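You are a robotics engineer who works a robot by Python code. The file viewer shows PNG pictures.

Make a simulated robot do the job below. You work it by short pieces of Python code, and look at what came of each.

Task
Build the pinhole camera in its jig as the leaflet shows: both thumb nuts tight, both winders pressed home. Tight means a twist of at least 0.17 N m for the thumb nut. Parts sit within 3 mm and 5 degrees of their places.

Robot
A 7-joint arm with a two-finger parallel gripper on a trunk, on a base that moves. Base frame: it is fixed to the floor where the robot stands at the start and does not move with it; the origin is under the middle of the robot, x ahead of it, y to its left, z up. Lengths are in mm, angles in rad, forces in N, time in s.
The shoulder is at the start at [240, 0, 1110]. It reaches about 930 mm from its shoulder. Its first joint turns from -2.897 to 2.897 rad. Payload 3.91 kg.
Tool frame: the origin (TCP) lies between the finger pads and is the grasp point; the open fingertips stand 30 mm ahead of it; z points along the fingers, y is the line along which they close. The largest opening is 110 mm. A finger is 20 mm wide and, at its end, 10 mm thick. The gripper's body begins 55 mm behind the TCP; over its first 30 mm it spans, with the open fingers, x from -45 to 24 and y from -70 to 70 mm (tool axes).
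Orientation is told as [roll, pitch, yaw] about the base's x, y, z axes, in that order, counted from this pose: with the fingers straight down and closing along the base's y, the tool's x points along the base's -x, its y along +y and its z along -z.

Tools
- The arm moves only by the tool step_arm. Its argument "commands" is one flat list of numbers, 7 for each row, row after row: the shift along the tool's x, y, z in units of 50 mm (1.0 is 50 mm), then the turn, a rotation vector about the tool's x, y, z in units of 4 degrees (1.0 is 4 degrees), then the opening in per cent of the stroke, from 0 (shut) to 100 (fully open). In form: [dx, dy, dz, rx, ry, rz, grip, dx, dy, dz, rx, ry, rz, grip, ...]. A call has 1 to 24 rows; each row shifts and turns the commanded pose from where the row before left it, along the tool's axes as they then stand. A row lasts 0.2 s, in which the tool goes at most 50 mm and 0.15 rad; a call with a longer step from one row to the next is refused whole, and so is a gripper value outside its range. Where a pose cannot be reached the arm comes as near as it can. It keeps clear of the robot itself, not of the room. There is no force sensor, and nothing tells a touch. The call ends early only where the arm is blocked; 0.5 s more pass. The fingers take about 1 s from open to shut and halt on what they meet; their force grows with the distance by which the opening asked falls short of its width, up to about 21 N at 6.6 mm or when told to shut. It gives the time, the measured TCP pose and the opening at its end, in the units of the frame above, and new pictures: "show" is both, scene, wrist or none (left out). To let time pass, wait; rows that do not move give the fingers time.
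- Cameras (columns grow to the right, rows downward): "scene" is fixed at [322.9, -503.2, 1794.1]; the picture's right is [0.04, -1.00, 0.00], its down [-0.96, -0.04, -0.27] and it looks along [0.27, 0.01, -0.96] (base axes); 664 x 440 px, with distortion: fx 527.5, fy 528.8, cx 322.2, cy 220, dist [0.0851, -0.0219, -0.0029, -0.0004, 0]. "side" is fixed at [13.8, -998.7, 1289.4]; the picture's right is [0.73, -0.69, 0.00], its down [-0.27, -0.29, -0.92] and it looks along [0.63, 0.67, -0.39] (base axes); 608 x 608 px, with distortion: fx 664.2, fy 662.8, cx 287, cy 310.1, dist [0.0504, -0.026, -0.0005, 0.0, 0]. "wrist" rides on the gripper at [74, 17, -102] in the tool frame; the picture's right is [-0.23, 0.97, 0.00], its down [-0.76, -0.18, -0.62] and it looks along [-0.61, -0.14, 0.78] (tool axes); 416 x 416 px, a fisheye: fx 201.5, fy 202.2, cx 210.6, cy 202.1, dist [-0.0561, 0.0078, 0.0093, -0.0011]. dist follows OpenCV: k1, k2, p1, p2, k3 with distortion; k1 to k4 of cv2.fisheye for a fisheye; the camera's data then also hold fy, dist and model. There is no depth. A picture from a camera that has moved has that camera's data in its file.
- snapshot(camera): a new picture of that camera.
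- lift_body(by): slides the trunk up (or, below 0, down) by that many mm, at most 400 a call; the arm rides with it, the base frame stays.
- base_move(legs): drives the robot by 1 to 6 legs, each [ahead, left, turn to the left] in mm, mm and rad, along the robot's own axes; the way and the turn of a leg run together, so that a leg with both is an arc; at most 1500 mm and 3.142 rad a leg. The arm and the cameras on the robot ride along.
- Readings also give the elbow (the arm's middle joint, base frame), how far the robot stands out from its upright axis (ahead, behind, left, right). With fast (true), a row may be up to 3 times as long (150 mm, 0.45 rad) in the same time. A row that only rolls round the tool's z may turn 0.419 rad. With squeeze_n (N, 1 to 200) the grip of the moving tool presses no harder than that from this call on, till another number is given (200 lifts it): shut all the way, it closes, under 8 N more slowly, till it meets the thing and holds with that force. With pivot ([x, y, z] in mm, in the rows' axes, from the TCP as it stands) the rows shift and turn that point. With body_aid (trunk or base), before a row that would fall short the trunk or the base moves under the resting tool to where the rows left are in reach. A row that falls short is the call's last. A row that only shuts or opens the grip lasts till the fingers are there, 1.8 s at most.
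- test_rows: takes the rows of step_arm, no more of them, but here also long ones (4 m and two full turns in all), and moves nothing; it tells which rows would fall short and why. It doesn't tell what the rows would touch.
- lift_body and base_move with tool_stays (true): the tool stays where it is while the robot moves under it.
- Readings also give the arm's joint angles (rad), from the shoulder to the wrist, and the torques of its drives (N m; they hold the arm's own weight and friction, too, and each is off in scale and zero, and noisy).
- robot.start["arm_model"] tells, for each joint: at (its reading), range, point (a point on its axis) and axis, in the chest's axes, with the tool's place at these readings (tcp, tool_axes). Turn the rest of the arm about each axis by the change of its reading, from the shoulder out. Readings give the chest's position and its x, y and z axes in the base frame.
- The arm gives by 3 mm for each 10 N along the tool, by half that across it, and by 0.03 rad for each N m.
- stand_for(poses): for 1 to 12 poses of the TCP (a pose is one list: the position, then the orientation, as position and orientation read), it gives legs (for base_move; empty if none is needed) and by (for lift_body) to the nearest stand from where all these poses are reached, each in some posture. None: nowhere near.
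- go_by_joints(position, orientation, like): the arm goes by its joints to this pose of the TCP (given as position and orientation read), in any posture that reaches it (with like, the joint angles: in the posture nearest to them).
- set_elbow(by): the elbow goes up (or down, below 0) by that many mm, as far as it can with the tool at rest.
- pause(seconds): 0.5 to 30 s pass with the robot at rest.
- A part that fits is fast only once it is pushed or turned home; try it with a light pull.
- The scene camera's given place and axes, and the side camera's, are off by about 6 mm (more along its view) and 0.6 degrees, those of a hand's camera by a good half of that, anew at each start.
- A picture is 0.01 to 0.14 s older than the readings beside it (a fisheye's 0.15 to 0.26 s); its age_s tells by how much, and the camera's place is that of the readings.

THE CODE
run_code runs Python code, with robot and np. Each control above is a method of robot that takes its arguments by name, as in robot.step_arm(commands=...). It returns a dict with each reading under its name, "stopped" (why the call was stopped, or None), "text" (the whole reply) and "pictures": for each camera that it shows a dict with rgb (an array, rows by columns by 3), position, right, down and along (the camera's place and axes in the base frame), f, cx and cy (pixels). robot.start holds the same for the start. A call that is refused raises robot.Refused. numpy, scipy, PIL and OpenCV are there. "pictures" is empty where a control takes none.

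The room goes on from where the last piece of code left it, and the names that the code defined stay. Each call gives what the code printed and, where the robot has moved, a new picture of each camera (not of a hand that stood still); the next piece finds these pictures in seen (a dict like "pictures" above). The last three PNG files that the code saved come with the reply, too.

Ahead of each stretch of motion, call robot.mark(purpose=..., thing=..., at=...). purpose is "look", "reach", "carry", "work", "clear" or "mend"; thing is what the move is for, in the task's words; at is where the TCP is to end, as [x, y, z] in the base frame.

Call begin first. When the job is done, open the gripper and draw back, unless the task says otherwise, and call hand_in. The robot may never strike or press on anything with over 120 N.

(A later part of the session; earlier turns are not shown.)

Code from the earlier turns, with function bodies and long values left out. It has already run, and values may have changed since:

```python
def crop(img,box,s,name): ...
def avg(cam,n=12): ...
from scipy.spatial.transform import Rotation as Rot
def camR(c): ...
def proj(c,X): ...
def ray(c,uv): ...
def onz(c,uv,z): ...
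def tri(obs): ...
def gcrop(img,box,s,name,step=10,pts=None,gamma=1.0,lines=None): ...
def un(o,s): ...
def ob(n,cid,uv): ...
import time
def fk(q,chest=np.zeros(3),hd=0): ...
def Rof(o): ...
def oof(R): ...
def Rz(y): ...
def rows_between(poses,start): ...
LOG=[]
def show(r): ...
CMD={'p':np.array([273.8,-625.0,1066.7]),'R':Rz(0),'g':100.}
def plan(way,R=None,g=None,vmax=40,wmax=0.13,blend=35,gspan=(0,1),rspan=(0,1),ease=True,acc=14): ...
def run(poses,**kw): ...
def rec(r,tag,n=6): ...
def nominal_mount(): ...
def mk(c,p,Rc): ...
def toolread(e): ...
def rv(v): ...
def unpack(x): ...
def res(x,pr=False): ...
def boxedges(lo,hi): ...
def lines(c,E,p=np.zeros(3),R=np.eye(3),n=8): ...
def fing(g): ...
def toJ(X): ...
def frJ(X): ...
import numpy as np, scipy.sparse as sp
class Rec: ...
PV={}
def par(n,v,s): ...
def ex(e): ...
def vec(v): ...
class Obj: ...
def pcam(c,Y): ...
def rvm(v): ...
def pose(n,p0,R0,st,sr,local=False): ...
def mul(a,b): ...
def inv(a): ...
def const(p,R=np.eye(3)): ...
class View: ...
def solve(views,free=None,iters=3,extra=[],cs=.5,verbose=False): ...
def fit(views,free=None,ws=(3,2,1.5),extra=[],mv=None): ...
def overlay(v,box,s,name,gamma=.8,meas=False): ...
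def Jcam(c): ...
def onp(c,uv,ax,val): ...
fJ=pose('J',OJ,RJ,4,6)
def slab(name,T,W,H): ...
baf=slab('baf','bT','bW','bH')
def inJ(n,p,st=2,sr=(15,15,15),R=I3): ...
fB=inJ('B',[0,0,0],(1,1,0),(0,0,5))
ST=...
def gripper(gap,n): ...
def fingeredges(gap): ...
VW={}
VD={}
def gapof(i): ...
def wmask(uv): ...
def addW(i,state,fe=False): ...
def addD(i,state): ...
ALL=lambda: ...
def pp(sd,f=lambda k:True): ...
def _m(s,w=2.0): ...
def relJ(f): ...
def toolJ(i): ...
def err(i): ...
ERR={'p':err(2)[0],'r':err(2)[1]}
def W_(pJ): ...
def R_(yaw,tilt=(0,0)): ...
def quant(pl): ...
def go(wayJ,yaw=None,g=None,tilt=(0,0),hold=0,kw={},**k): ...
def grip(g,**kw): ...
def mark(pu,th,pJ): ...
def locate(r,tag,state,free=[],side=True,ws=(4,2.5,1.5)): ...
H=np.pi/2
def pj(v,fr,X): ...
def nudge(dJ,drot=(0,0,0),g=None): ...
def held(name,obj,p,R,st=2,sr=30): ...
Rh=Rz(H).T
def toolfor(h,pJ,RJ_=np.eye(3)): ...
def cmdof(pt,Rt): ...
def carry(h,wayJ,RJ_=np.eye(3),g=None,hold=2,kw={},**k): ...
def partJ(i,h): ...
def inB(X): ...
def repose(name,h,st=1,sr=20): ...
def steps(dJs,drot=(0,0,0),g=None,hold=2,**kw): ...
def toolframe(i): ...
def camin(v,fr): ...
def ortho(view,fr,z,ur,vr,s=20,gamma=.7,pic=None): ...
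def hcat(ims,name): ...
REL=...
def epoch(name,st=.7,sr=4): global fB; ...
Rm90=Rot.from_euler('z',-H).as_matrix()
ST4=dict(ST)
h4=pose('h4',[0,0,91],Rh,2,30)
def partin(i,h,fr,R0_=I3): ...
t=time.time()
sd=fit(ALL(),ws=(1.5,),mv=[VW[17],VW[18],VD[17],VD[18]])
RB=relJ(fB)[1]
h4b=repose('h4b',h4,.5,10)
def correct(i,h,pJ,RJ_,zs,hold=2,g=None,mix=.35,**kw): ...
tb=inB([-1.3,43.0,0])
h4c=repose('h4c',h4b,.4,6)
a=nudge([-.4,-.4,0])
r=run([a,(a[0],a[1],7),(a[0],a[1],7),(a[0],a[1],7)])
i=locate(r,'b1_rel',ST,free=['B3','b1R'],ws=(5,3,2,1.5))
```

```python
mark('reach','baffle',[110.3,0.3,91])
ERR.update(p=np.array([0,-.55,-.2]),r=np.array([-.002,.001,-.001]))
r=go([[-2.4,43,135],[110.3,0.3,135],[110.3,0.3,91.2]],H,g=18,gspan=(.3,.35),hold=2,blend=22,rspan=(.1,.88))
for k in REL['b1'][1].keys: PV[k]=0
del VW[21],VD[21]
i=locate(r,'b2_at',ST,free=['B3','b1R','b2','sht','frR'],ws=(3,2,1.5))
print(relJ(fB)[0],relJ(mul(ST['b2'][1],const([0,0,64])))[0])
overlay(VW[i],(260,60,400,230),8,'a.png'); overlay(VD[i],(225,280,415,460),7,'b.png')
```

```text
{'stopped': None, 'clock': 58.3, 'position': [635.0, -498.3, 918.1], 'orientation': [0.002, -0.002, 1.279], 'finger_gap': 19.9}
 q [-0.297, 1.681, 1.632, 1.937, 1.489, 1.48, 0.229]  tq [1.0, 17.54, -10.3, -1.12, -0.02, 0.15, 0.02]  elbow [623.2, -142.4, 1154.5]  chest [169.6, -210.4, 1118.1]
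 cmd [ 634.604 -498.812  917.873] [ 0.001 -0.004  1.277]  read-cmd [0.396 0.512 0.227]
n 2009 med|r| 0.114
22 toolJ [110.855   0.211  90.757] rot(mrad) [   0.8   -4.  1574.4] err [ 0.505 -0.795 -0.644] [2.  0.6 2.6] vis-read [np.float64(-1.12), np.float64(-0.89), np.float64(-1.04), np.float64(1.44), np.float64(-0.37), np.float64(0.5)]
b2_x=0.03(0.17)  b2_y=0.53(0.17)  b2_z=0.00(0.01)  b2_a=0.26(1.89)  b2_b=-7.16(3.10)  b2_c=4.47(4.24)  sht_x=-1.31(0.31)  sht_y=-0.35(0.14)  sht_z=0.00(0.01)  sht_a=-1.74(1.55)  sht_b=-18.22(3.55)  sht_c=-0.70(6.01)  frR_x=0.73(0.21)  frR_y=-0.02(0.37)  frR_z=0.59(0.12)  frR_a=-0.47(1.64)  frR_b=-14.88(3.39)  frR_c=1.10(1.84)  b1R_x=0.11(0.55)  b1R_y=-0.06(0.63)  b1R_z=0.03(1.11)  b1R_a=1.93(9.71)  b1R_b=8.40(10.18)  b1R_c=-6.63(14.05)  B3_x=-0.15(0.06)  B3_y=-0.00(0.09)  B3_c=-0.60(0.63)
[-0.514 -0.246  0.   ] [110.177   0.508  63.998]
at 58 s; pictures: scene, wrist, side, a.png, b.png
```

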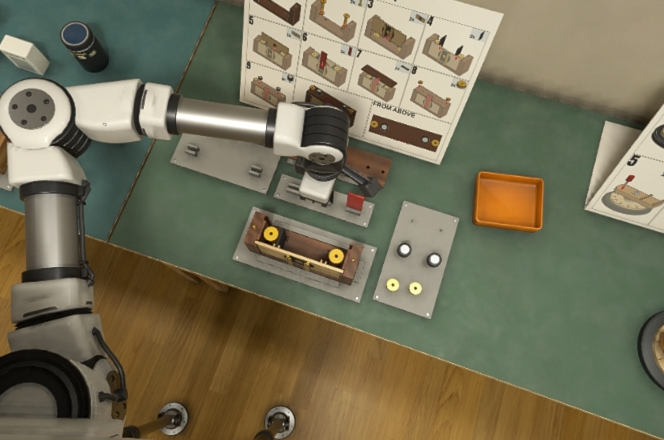

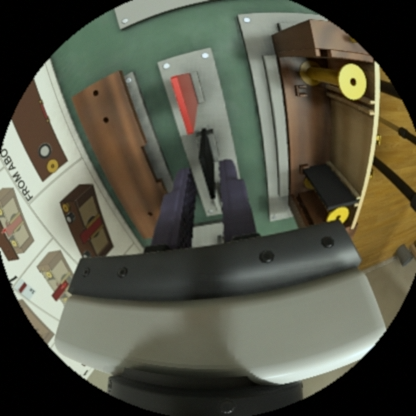

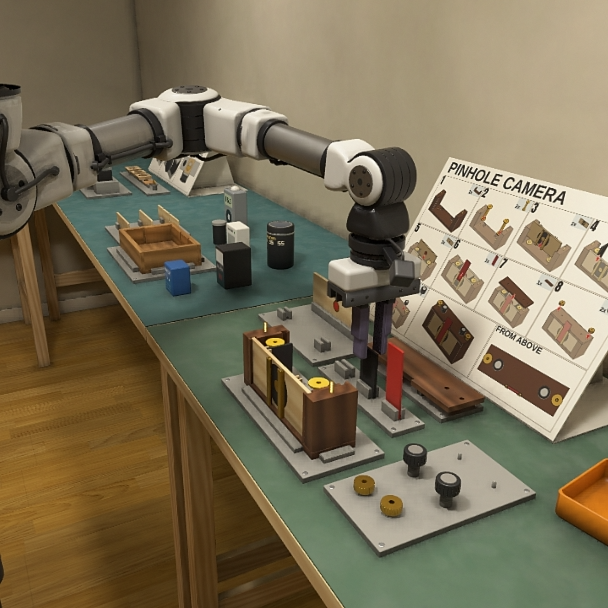

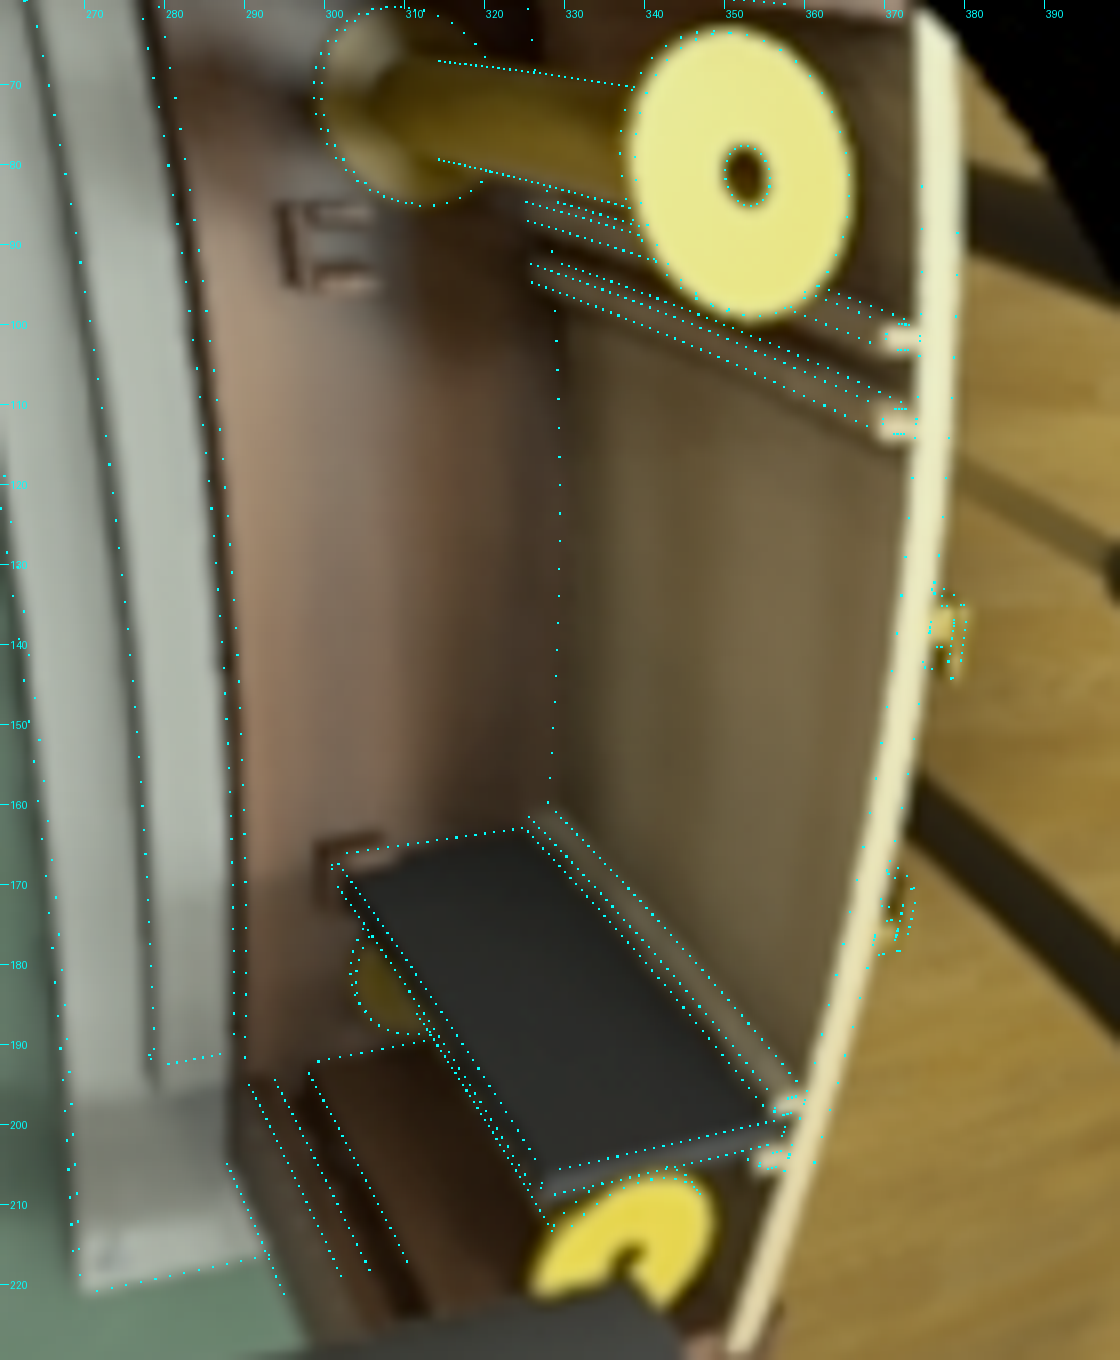

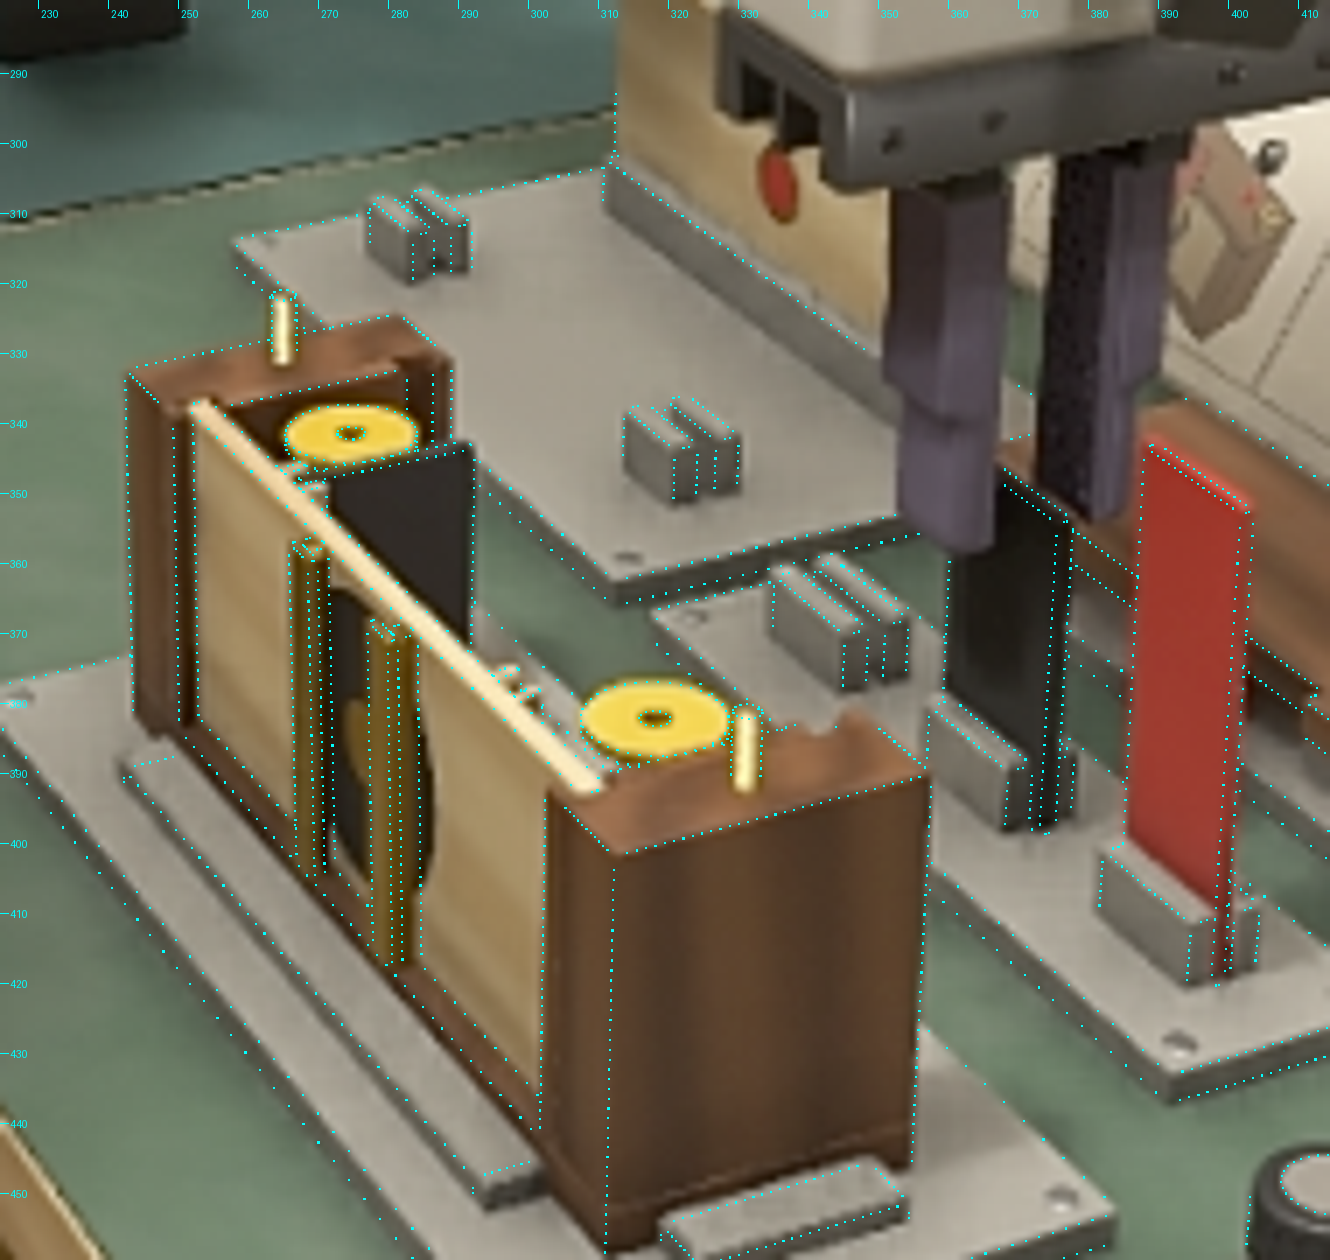

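```python
a=nudge([-.4,0.1,.1],g=12); r=run([a,(a[0],a[1],0)])
tb=inB([-1.3,-42.9,PV['bf']]); print(tb)
mark('carry','baffle',[tb[0],tb[1],106])
ERR.update(p=np.array([-.3,-.3,0]),r=np.array([-.002,.001,-.001]))
r=go([[110.4,0.3,185],[tb[0],tb[1],185],[tb[0],tb[1],174]],0,hold=2,blend=30,rspan=(.15,.92))
ST5=dict(ST); del ST5['b2']
h5=pose('h5',[0,0,91],Rh,2,30)
i=locate(r,'b2_over',lambda i:{**ST5,'h':(baf,mul(toolframe(i),h5))},free=['h5'],ws=(4,3,2,1.5))
print('baffle in body',partin(i,h5,fB,Rm90))
overlay(VW[i],(150,80,270,200),10,'a.png'); overlay(VD[i],(255,270,375,420),8,'b.png')
```

```text
{'stopped': None, 'clock': 59.3, 'position': [635.0, -498.3, 918.2], 'orientation': [0.002, -0.002, 1.279], 'finger_gap': 3.0}
 q [-0.297, 1.681, 1.632, 1.937, 1.489, 1.48, 0.229]  tq [1.32, 17.2, -10.0, -1.03, 0.02, 0.12, -0.01]  elbow [623.9, -140.9, 1153.9]  chest [169.6, -210.4, 1118.1]
 cmd [ 634.251 -498.601  917.974] [ 0.001 -0.004  1.277]  read-cmd [0.749 0.301 0.226]
[ -1.931 -43.142   9.917]
{'stopped': None, 'clock': 63.4, 'position': [514.7, -507.4, 999.8], 'orientation': [0.0, -0.001, -0.293], 'finger_gap': 3.0}
 q [-0.225, 1.696, 1.379, 2.182, 1.36, 1.655, 1.456]  tq [0.96, 15.0, -9.36, -2.12, -0.02, 0.15, -0.03]  elbow [626.1, -163.1, 1171.1]  chest [169.9, -209.3, 1117.2]
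 cmd [ 514.987 -508.229 1000.587] [ 0.004  0.001 -0.294]  read-cmd [-0.287  0.829 -0.787]
n 2081 med|r| 0.108
23 toolJ [ -2.096 -41.864 173.236] rot(mrad) [-1.4 -4.7  1.4] err [-0.088  0.972 -0.761] [-4.8 -3.1  0.4] vis-read [np.float64(-1.89), np.float64(-0.33), np.float64(-0.83), np.float64(-0.54), np.float64(-0.7), np.float64(-0.61)]
h5_x=0.67(0.32)  h5_y=-0.32(0.13)  h5_z=-1.24(0.22)  h5_a=7.22(4.18)  h5_b=11.52(6.14)  h5_c=1.32(10.38)
baffle in body (array([ -1.713, -42.069,  83.47 ]), array([-8.7,  6.7,  2.8]))
at 63 s; pictures: scene, wrist, side, a.png, b.png
```

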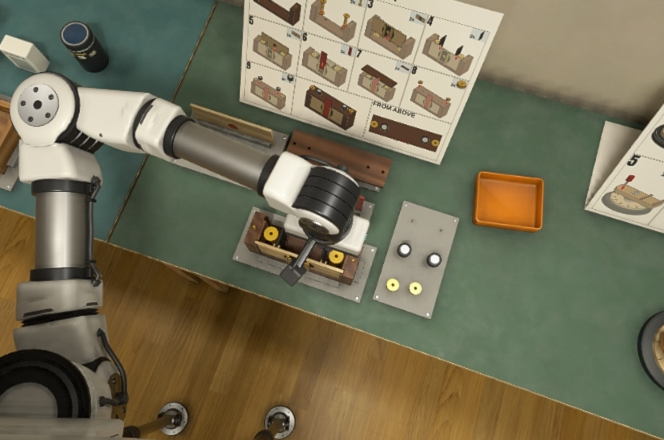

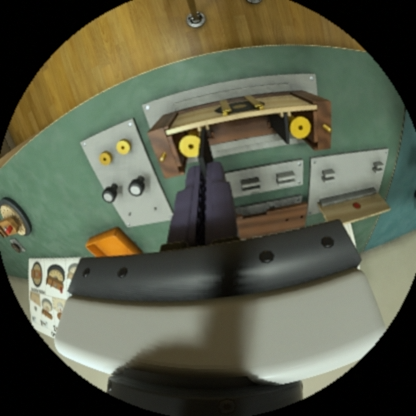

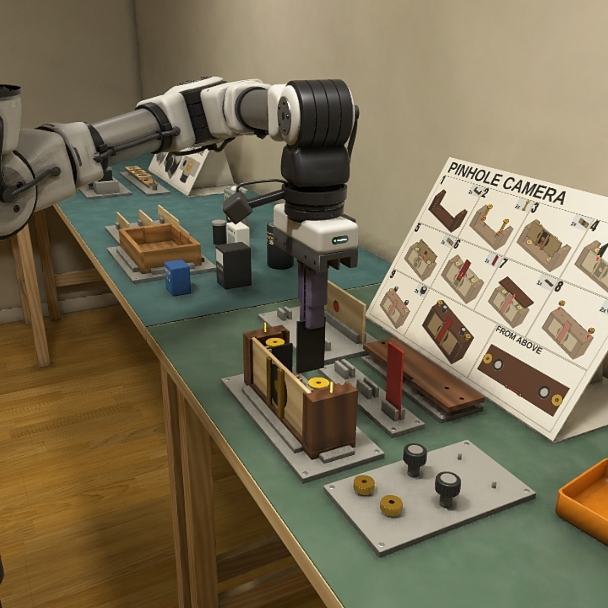

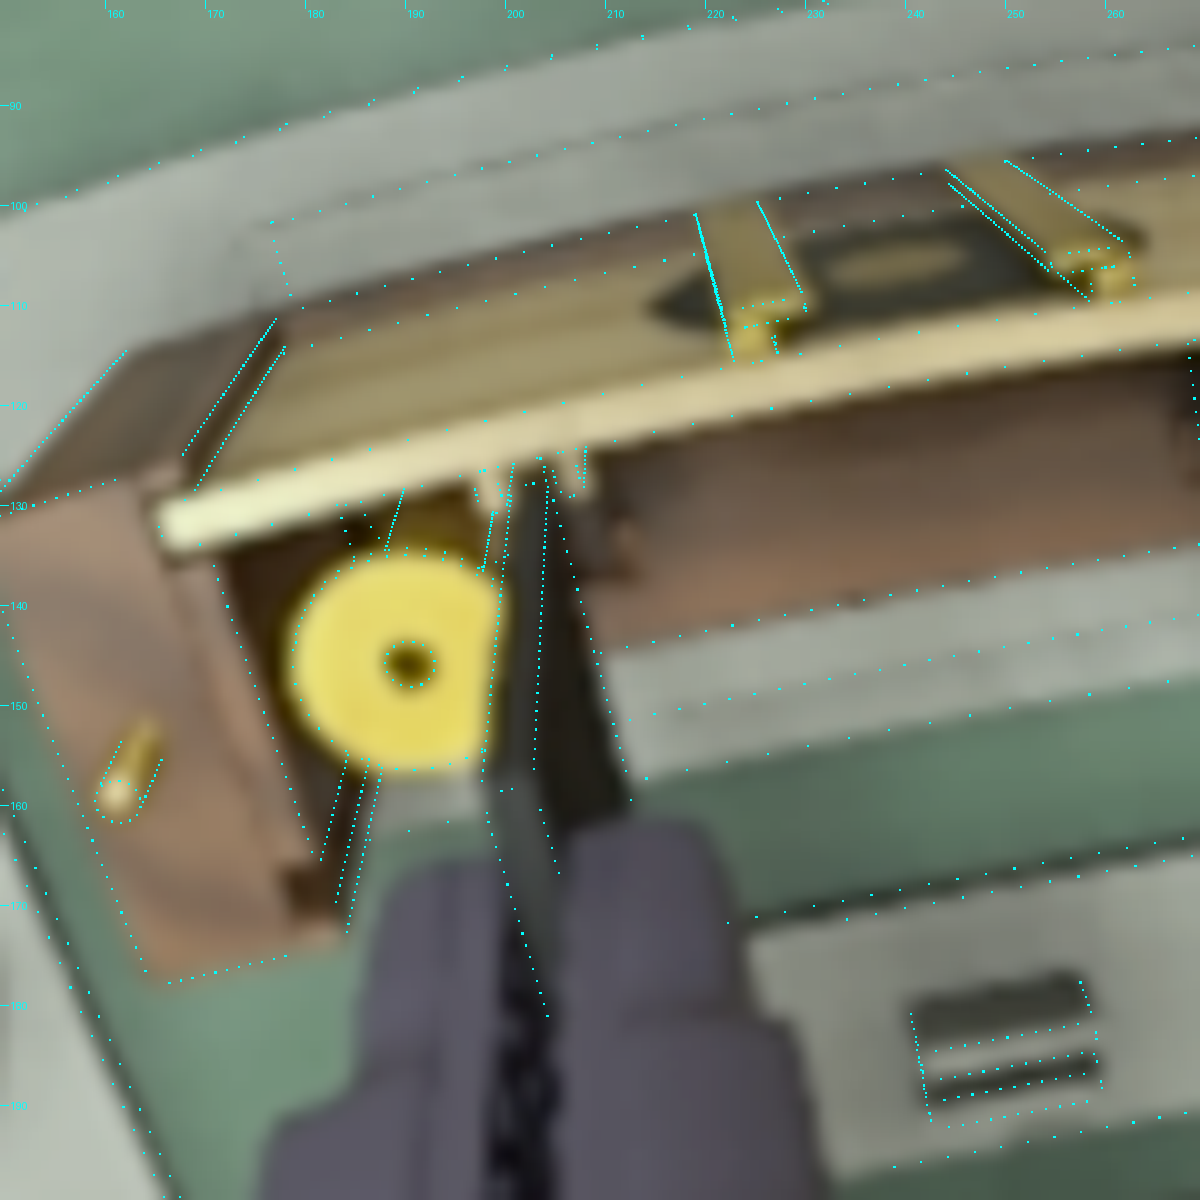

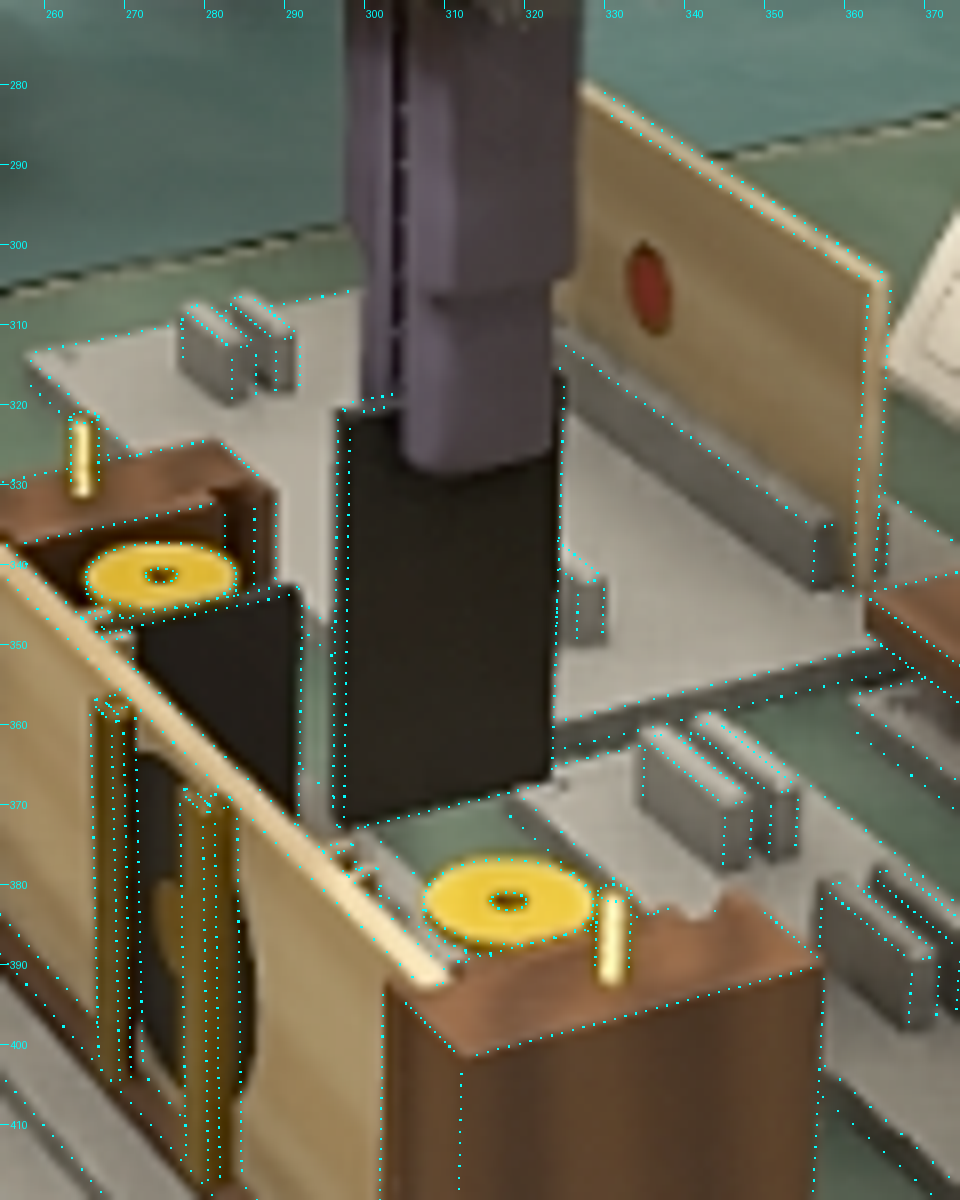

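```python
RB=relJ(fB)[1]
tb=inB([-1.2,-42.8,0])
r=correct(23,h5,tb,RB@Rm90,[82,80,78,76,74,72,70])
h5b=repose('h5b',h5,.5,10)
i=locate(r,'b2_in',lambda i:{**ST5,'h':(baf,mul(toolframe(i),h5b))},free=['h5b'])
print('baffle in body',partin(i,h5b,fB,Rm90))
overlay(VW[i],(170,100,250,180),14,'a.png'); overlay(VD[i],(265,310,355,410),12,'b.png')
```

```text
{'stopped': None, 'clock': 65.3, 'position': [513.8, -508.0, 986.3], 'orientation': [0.011, -0.009, -0.291], 'finger_gap': 3.0}
 q [-0.215, 1.688, 1.414, 2.189, 1.391, 1.642, 1.445]  tq [1.38, 15.05, -9.01, -1.85, 0.0, 0.16, 0.0]  elbow [625.2, -166.4, 1163.4]  chest [169.9, -209.3, 1117.2]
 cmd [ 514.411 -509.082  986.779] [ 0.012 -0.007 -0.296]  read-cmd [-0.611  1.082 -0.479]
n 2053 med|r| 0.122
24 toolJ [ -2.711 -43.715 159.627] rot(mrad) [ 8.9 -9.4  2.7] err [-0.652  0.262 -0.564] [-1.5 -0.2  4.2] vis-read [np.float64(-0.0), np.float64(0.44), np.float64(-1.13), np.float64(0.82), np.float64(-1.34), np.float64(-1.23)]
h5b_x=0.07(0.26)  h5b_y=0.07(0.13)  h5b_z=0.04(0.26)  h5b_a=-0.66(3.38)  h5b_b=-2.75(5.14)  h5b_c=1.03(7.50)
baffle in body (array([ -1.981, -42.922,  69.818]), array([ 2.4, -0.6,  3.1]))
at 65 s; pictures: scene, wrist, side, a.png, b.png
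```

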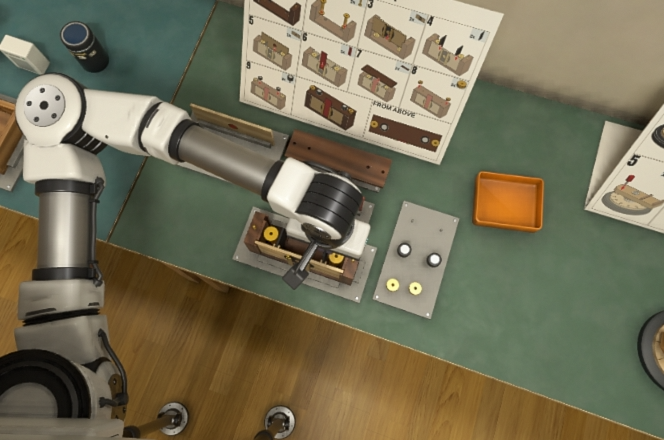

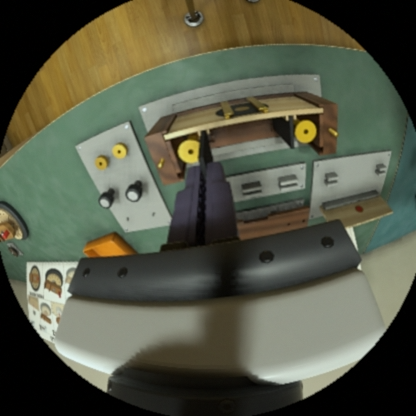

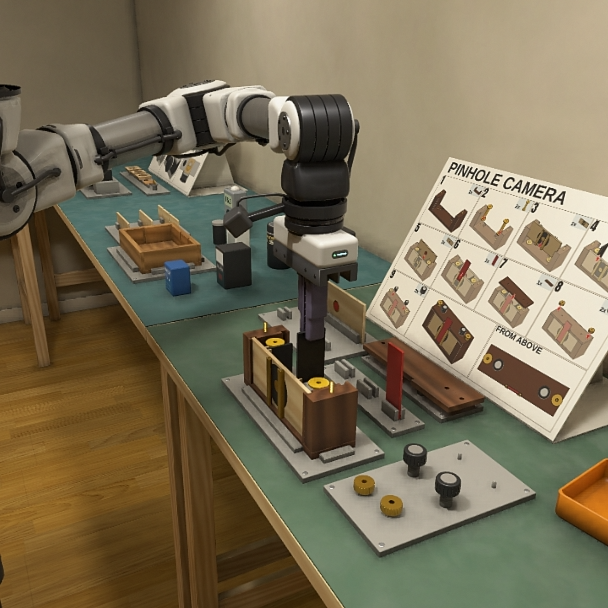

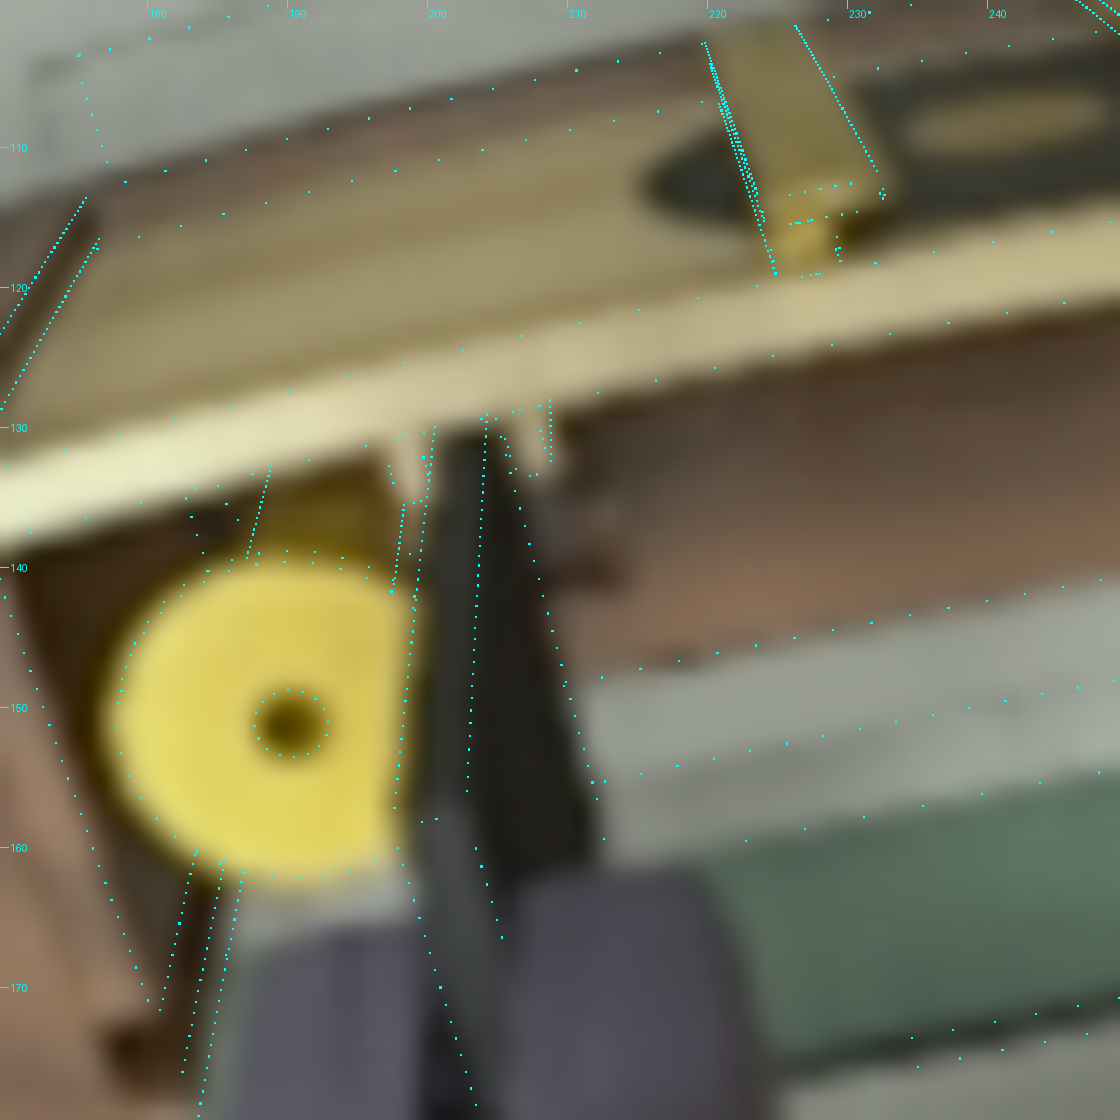

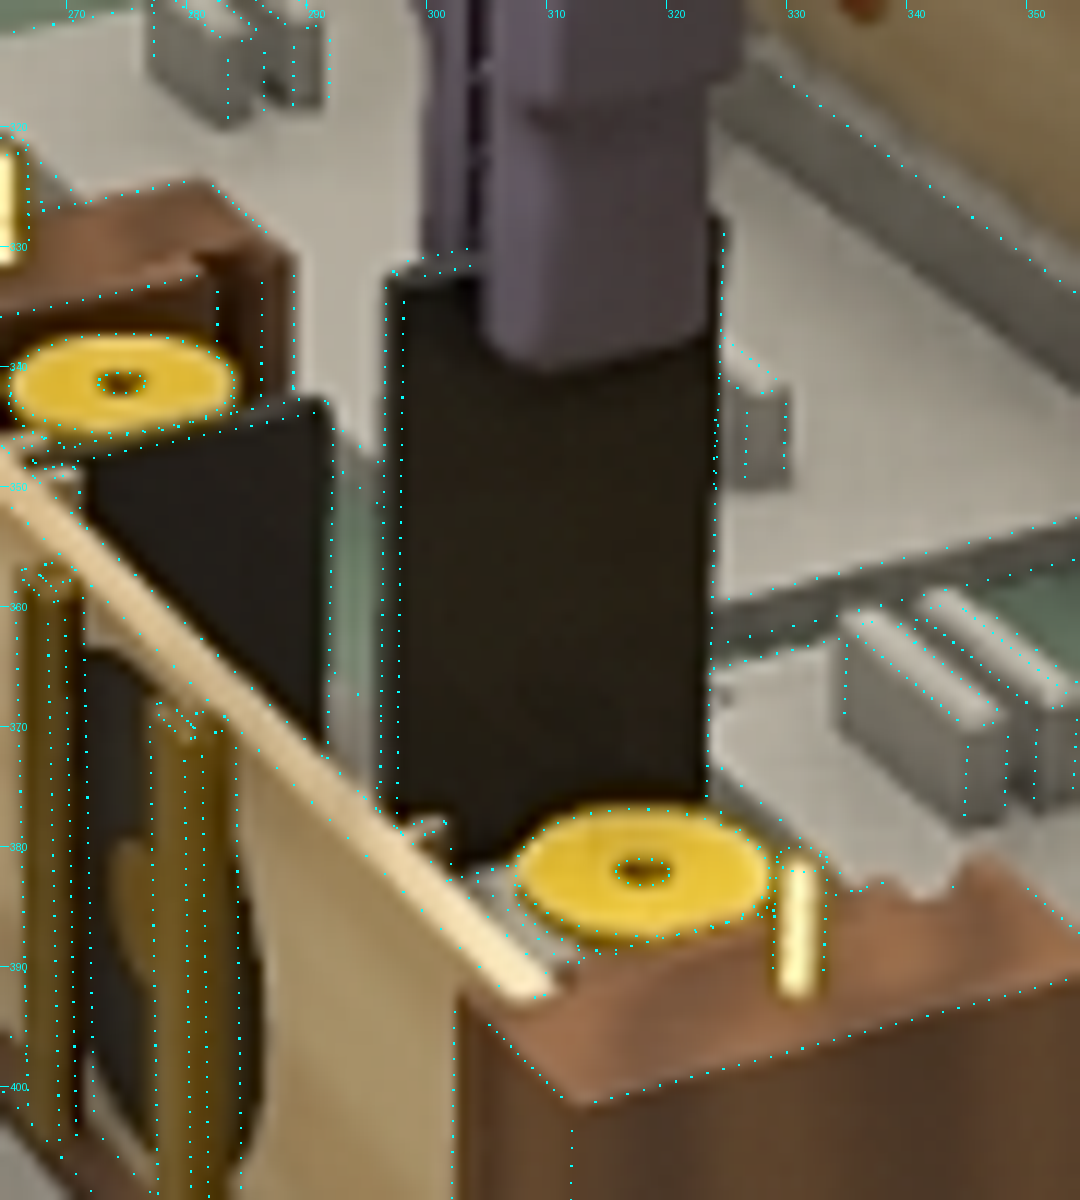

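```python
tb=inB([-1.3,-42.9,0])
r=correct(24,h5b,tb,RB@Rm90,[67,61,52,42,33,26,21,18,16.6],mix=.2)
h5c=repose('h5c',h5b,.4,6)
i=locate(r,'b2_low',lambda i:{**ST5,'h':(baf,mul(toolframe(i),h5c))},free=['h5c'])
print('baffle in body',partin(i,h5c,fB,Rm90),partin(i,h5b,fB,Rm90))
overlay(VW[i],(160,110,270,220),10,'a.png'); overlay(VD[i],(265,320,355,420),12,'b.png')
```

```text
{'stopped': None, 'clock': 67.6, 'position': [514.2, -509.6, 934.8], 'orientation': [0.011, -0.005, -0.302], 'finger_gap': 3.0}
 q [-0.215, 1.63, 1.534, 2.208, 1.506, 1.578, 1.447]  tq [1.31, 15.35, -9.35, -1.36, 0.0, 0.19, -0.02]  elbow [628.4, -168.5, 1140.1]  chest [169.9, -209.3, 1117.2]
 cmd [ 514.993 -508.796  933.408] [ 0.01  -0.007 -0.298]  read-cmd [-0.793 -0.804  1.392]
n 2042 med|r| 0.124
25 toolJ [ -2.4   -44.023 107.502] rot(mrad) [ 9.1 -9.  -6.4] err [-1.085 -0.296  0.68 ] [ 0.8 -0.9 -2.7] vis-read [np.float64(-1.07), np.float64(-0.32), np.float64(0.67), np.float64(-0.2), np.float64(-0.61), np.float64(0.83)]
h5c_x=0.13(0.29)  h5c_y=-0.06(0.28)  h5c_z=0.00(0.37)  h5c_a=-0.33(4.31)  h5c_b=-1.27(4.74)  h5c_c=-0.81(5.79)
baffle in body (array([ -1.835, -43.273,  17.691]), array([ 2.9, -1.5, -5.2])) (array([ -1.702, -43.211,  17.693]), array([ 2.6, -0.2, -6. ]))
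at 68 s; pictures: scene, wrist, side, a.png, b.png
```

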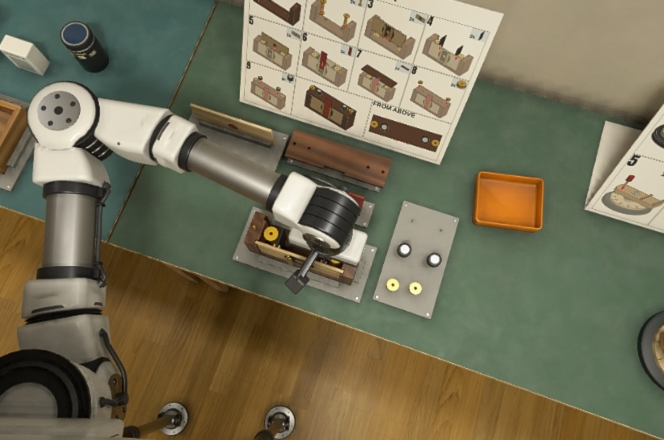

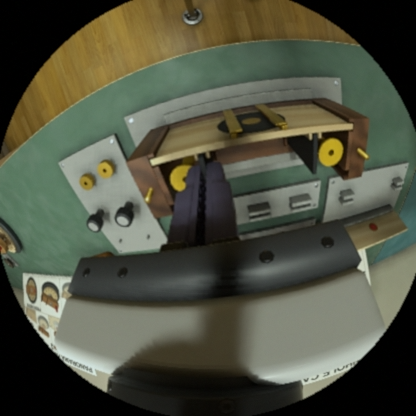

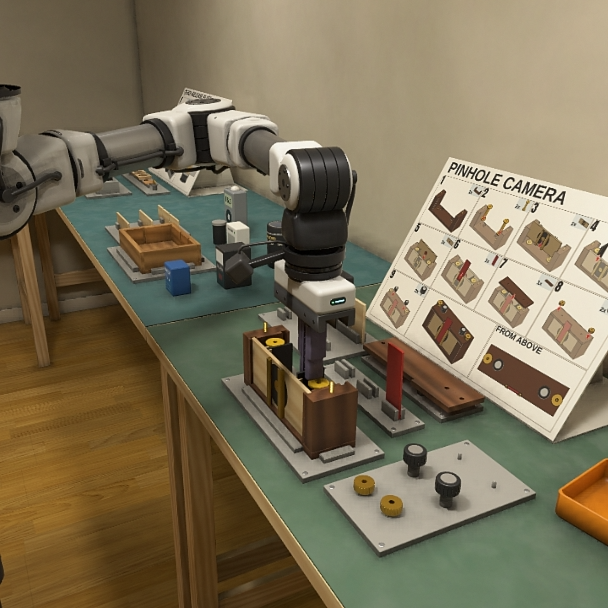

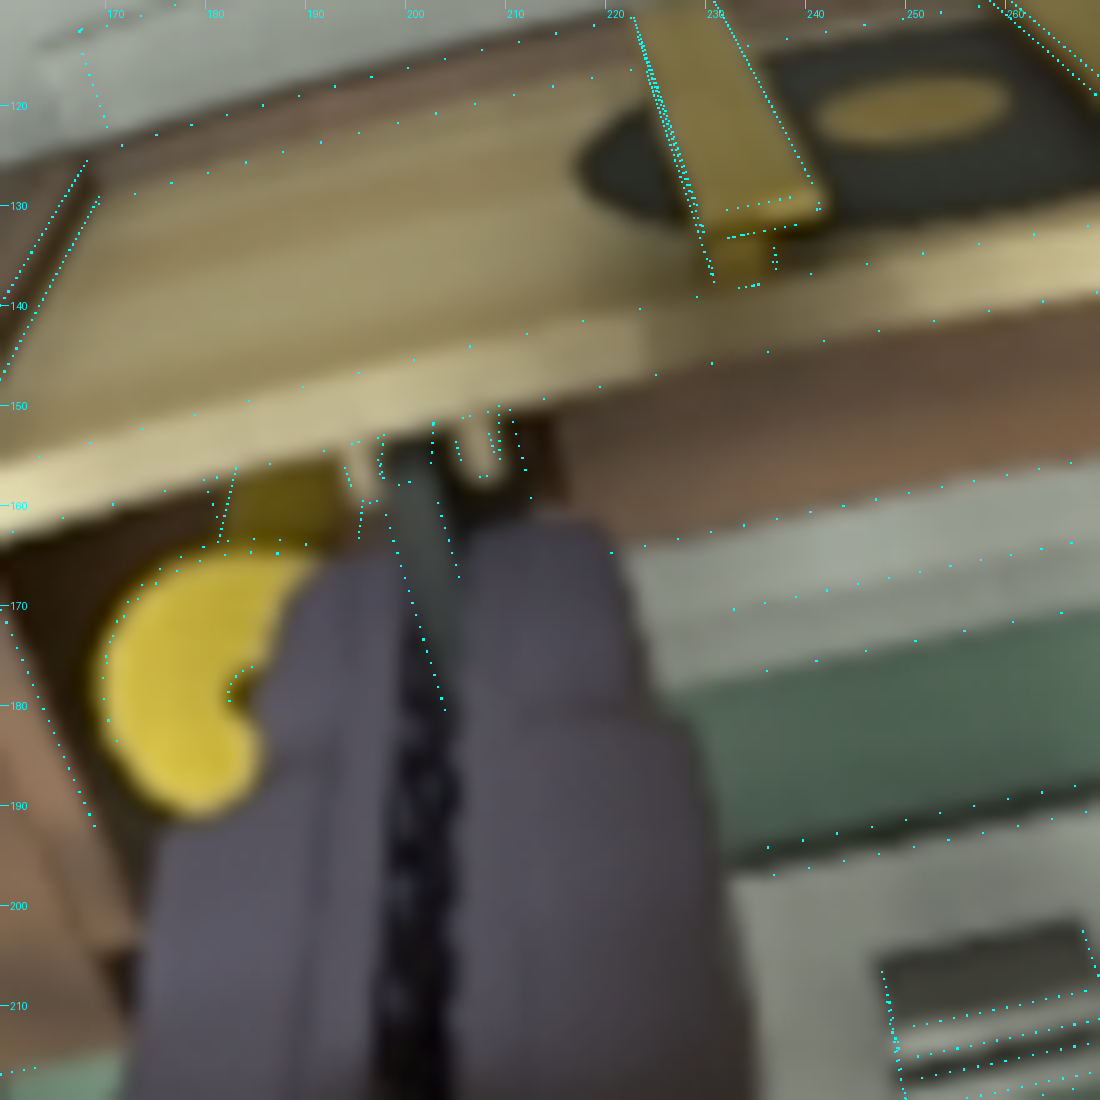

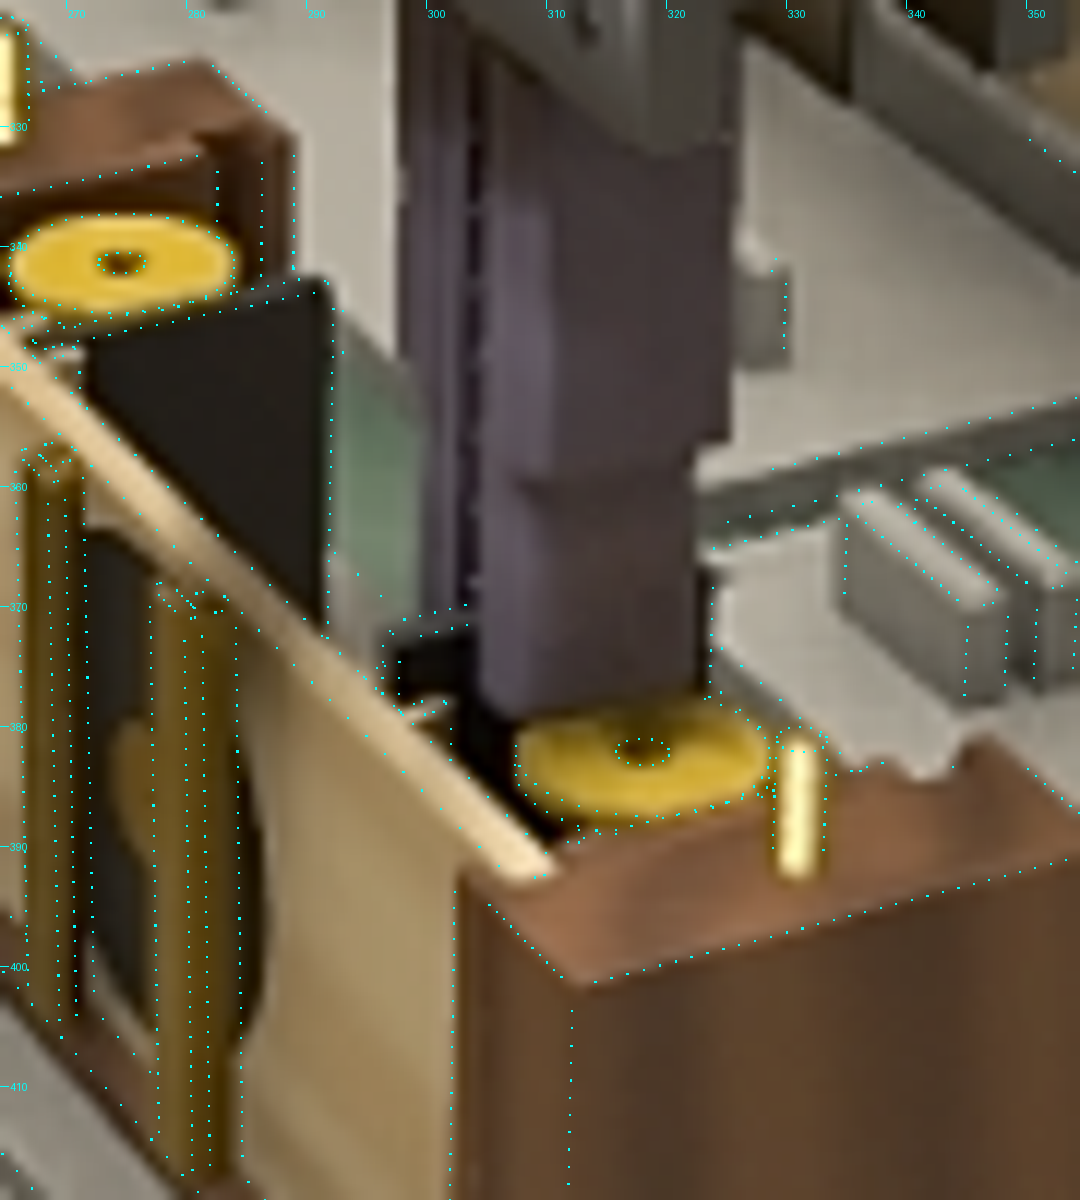

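```python
a=nudge([.2,.3,-1.4]); r=run([a,a,(a[0],a[1],7),(a[0],a[1],7),(a[0],a[1],7)])
REL['b2']=(baf,pose('b2R',[-1.5,-43,10],Rm90,(.7,.5,3),(8,10,10)))
epoch('B4',.3,2)
i=locate(r,'b2_rel',ST,free=['B4'],ws=(3,2,1.5))
gcrop(LOG[i]['D']['rgb'],(265,320,355,420),12,'a.png',gamma=.6); overlay(VD[i],(265,320,355,420),12,'b.png')
```

```text
{'stopped': None, 'clock': 69.1, 'position': [515.0, -509.3, 933.9], 'orientation': [0.009, -0.005, -0.302], 'finger_gap': 8.1}
 q [-0.216, 1.627, 1.536, 2.208, 1.51, 1.576, 1.45]  tq [1.0, 15.39, -8.86, -1.27, 0.02, 0.17, -0.01]  elbow [627.3, -169.0, 1139.3]  chest [169.9, -209.3, 1117.2]
 cmd [ 515.27  -508.564  932.009] [ 0.01  -0.007 -0.298]  read-cmd [-0.27  -0.736  1.891]
n 2056 med|r| 0.126
26 toolJ [ -1.553 -43.86  106.246] rot(mrad) [ 8.1 -8.8 -6.4] err [-0.505 -0.616  0.823] [-0.1 -0.4 -2.7] vis-read [np.float64(-0.45), np.float64(-1.05), np.float64(-0.39), np.float64(-0.03), np.float64(0.96), np.float64(0.14)]
B4_x=0.13(0.05)  B4_y=0.12(0.09)  B4_c=0.73(0.54)
at 69 s; pictures: scene, wrist, side, a.png, b.png
```

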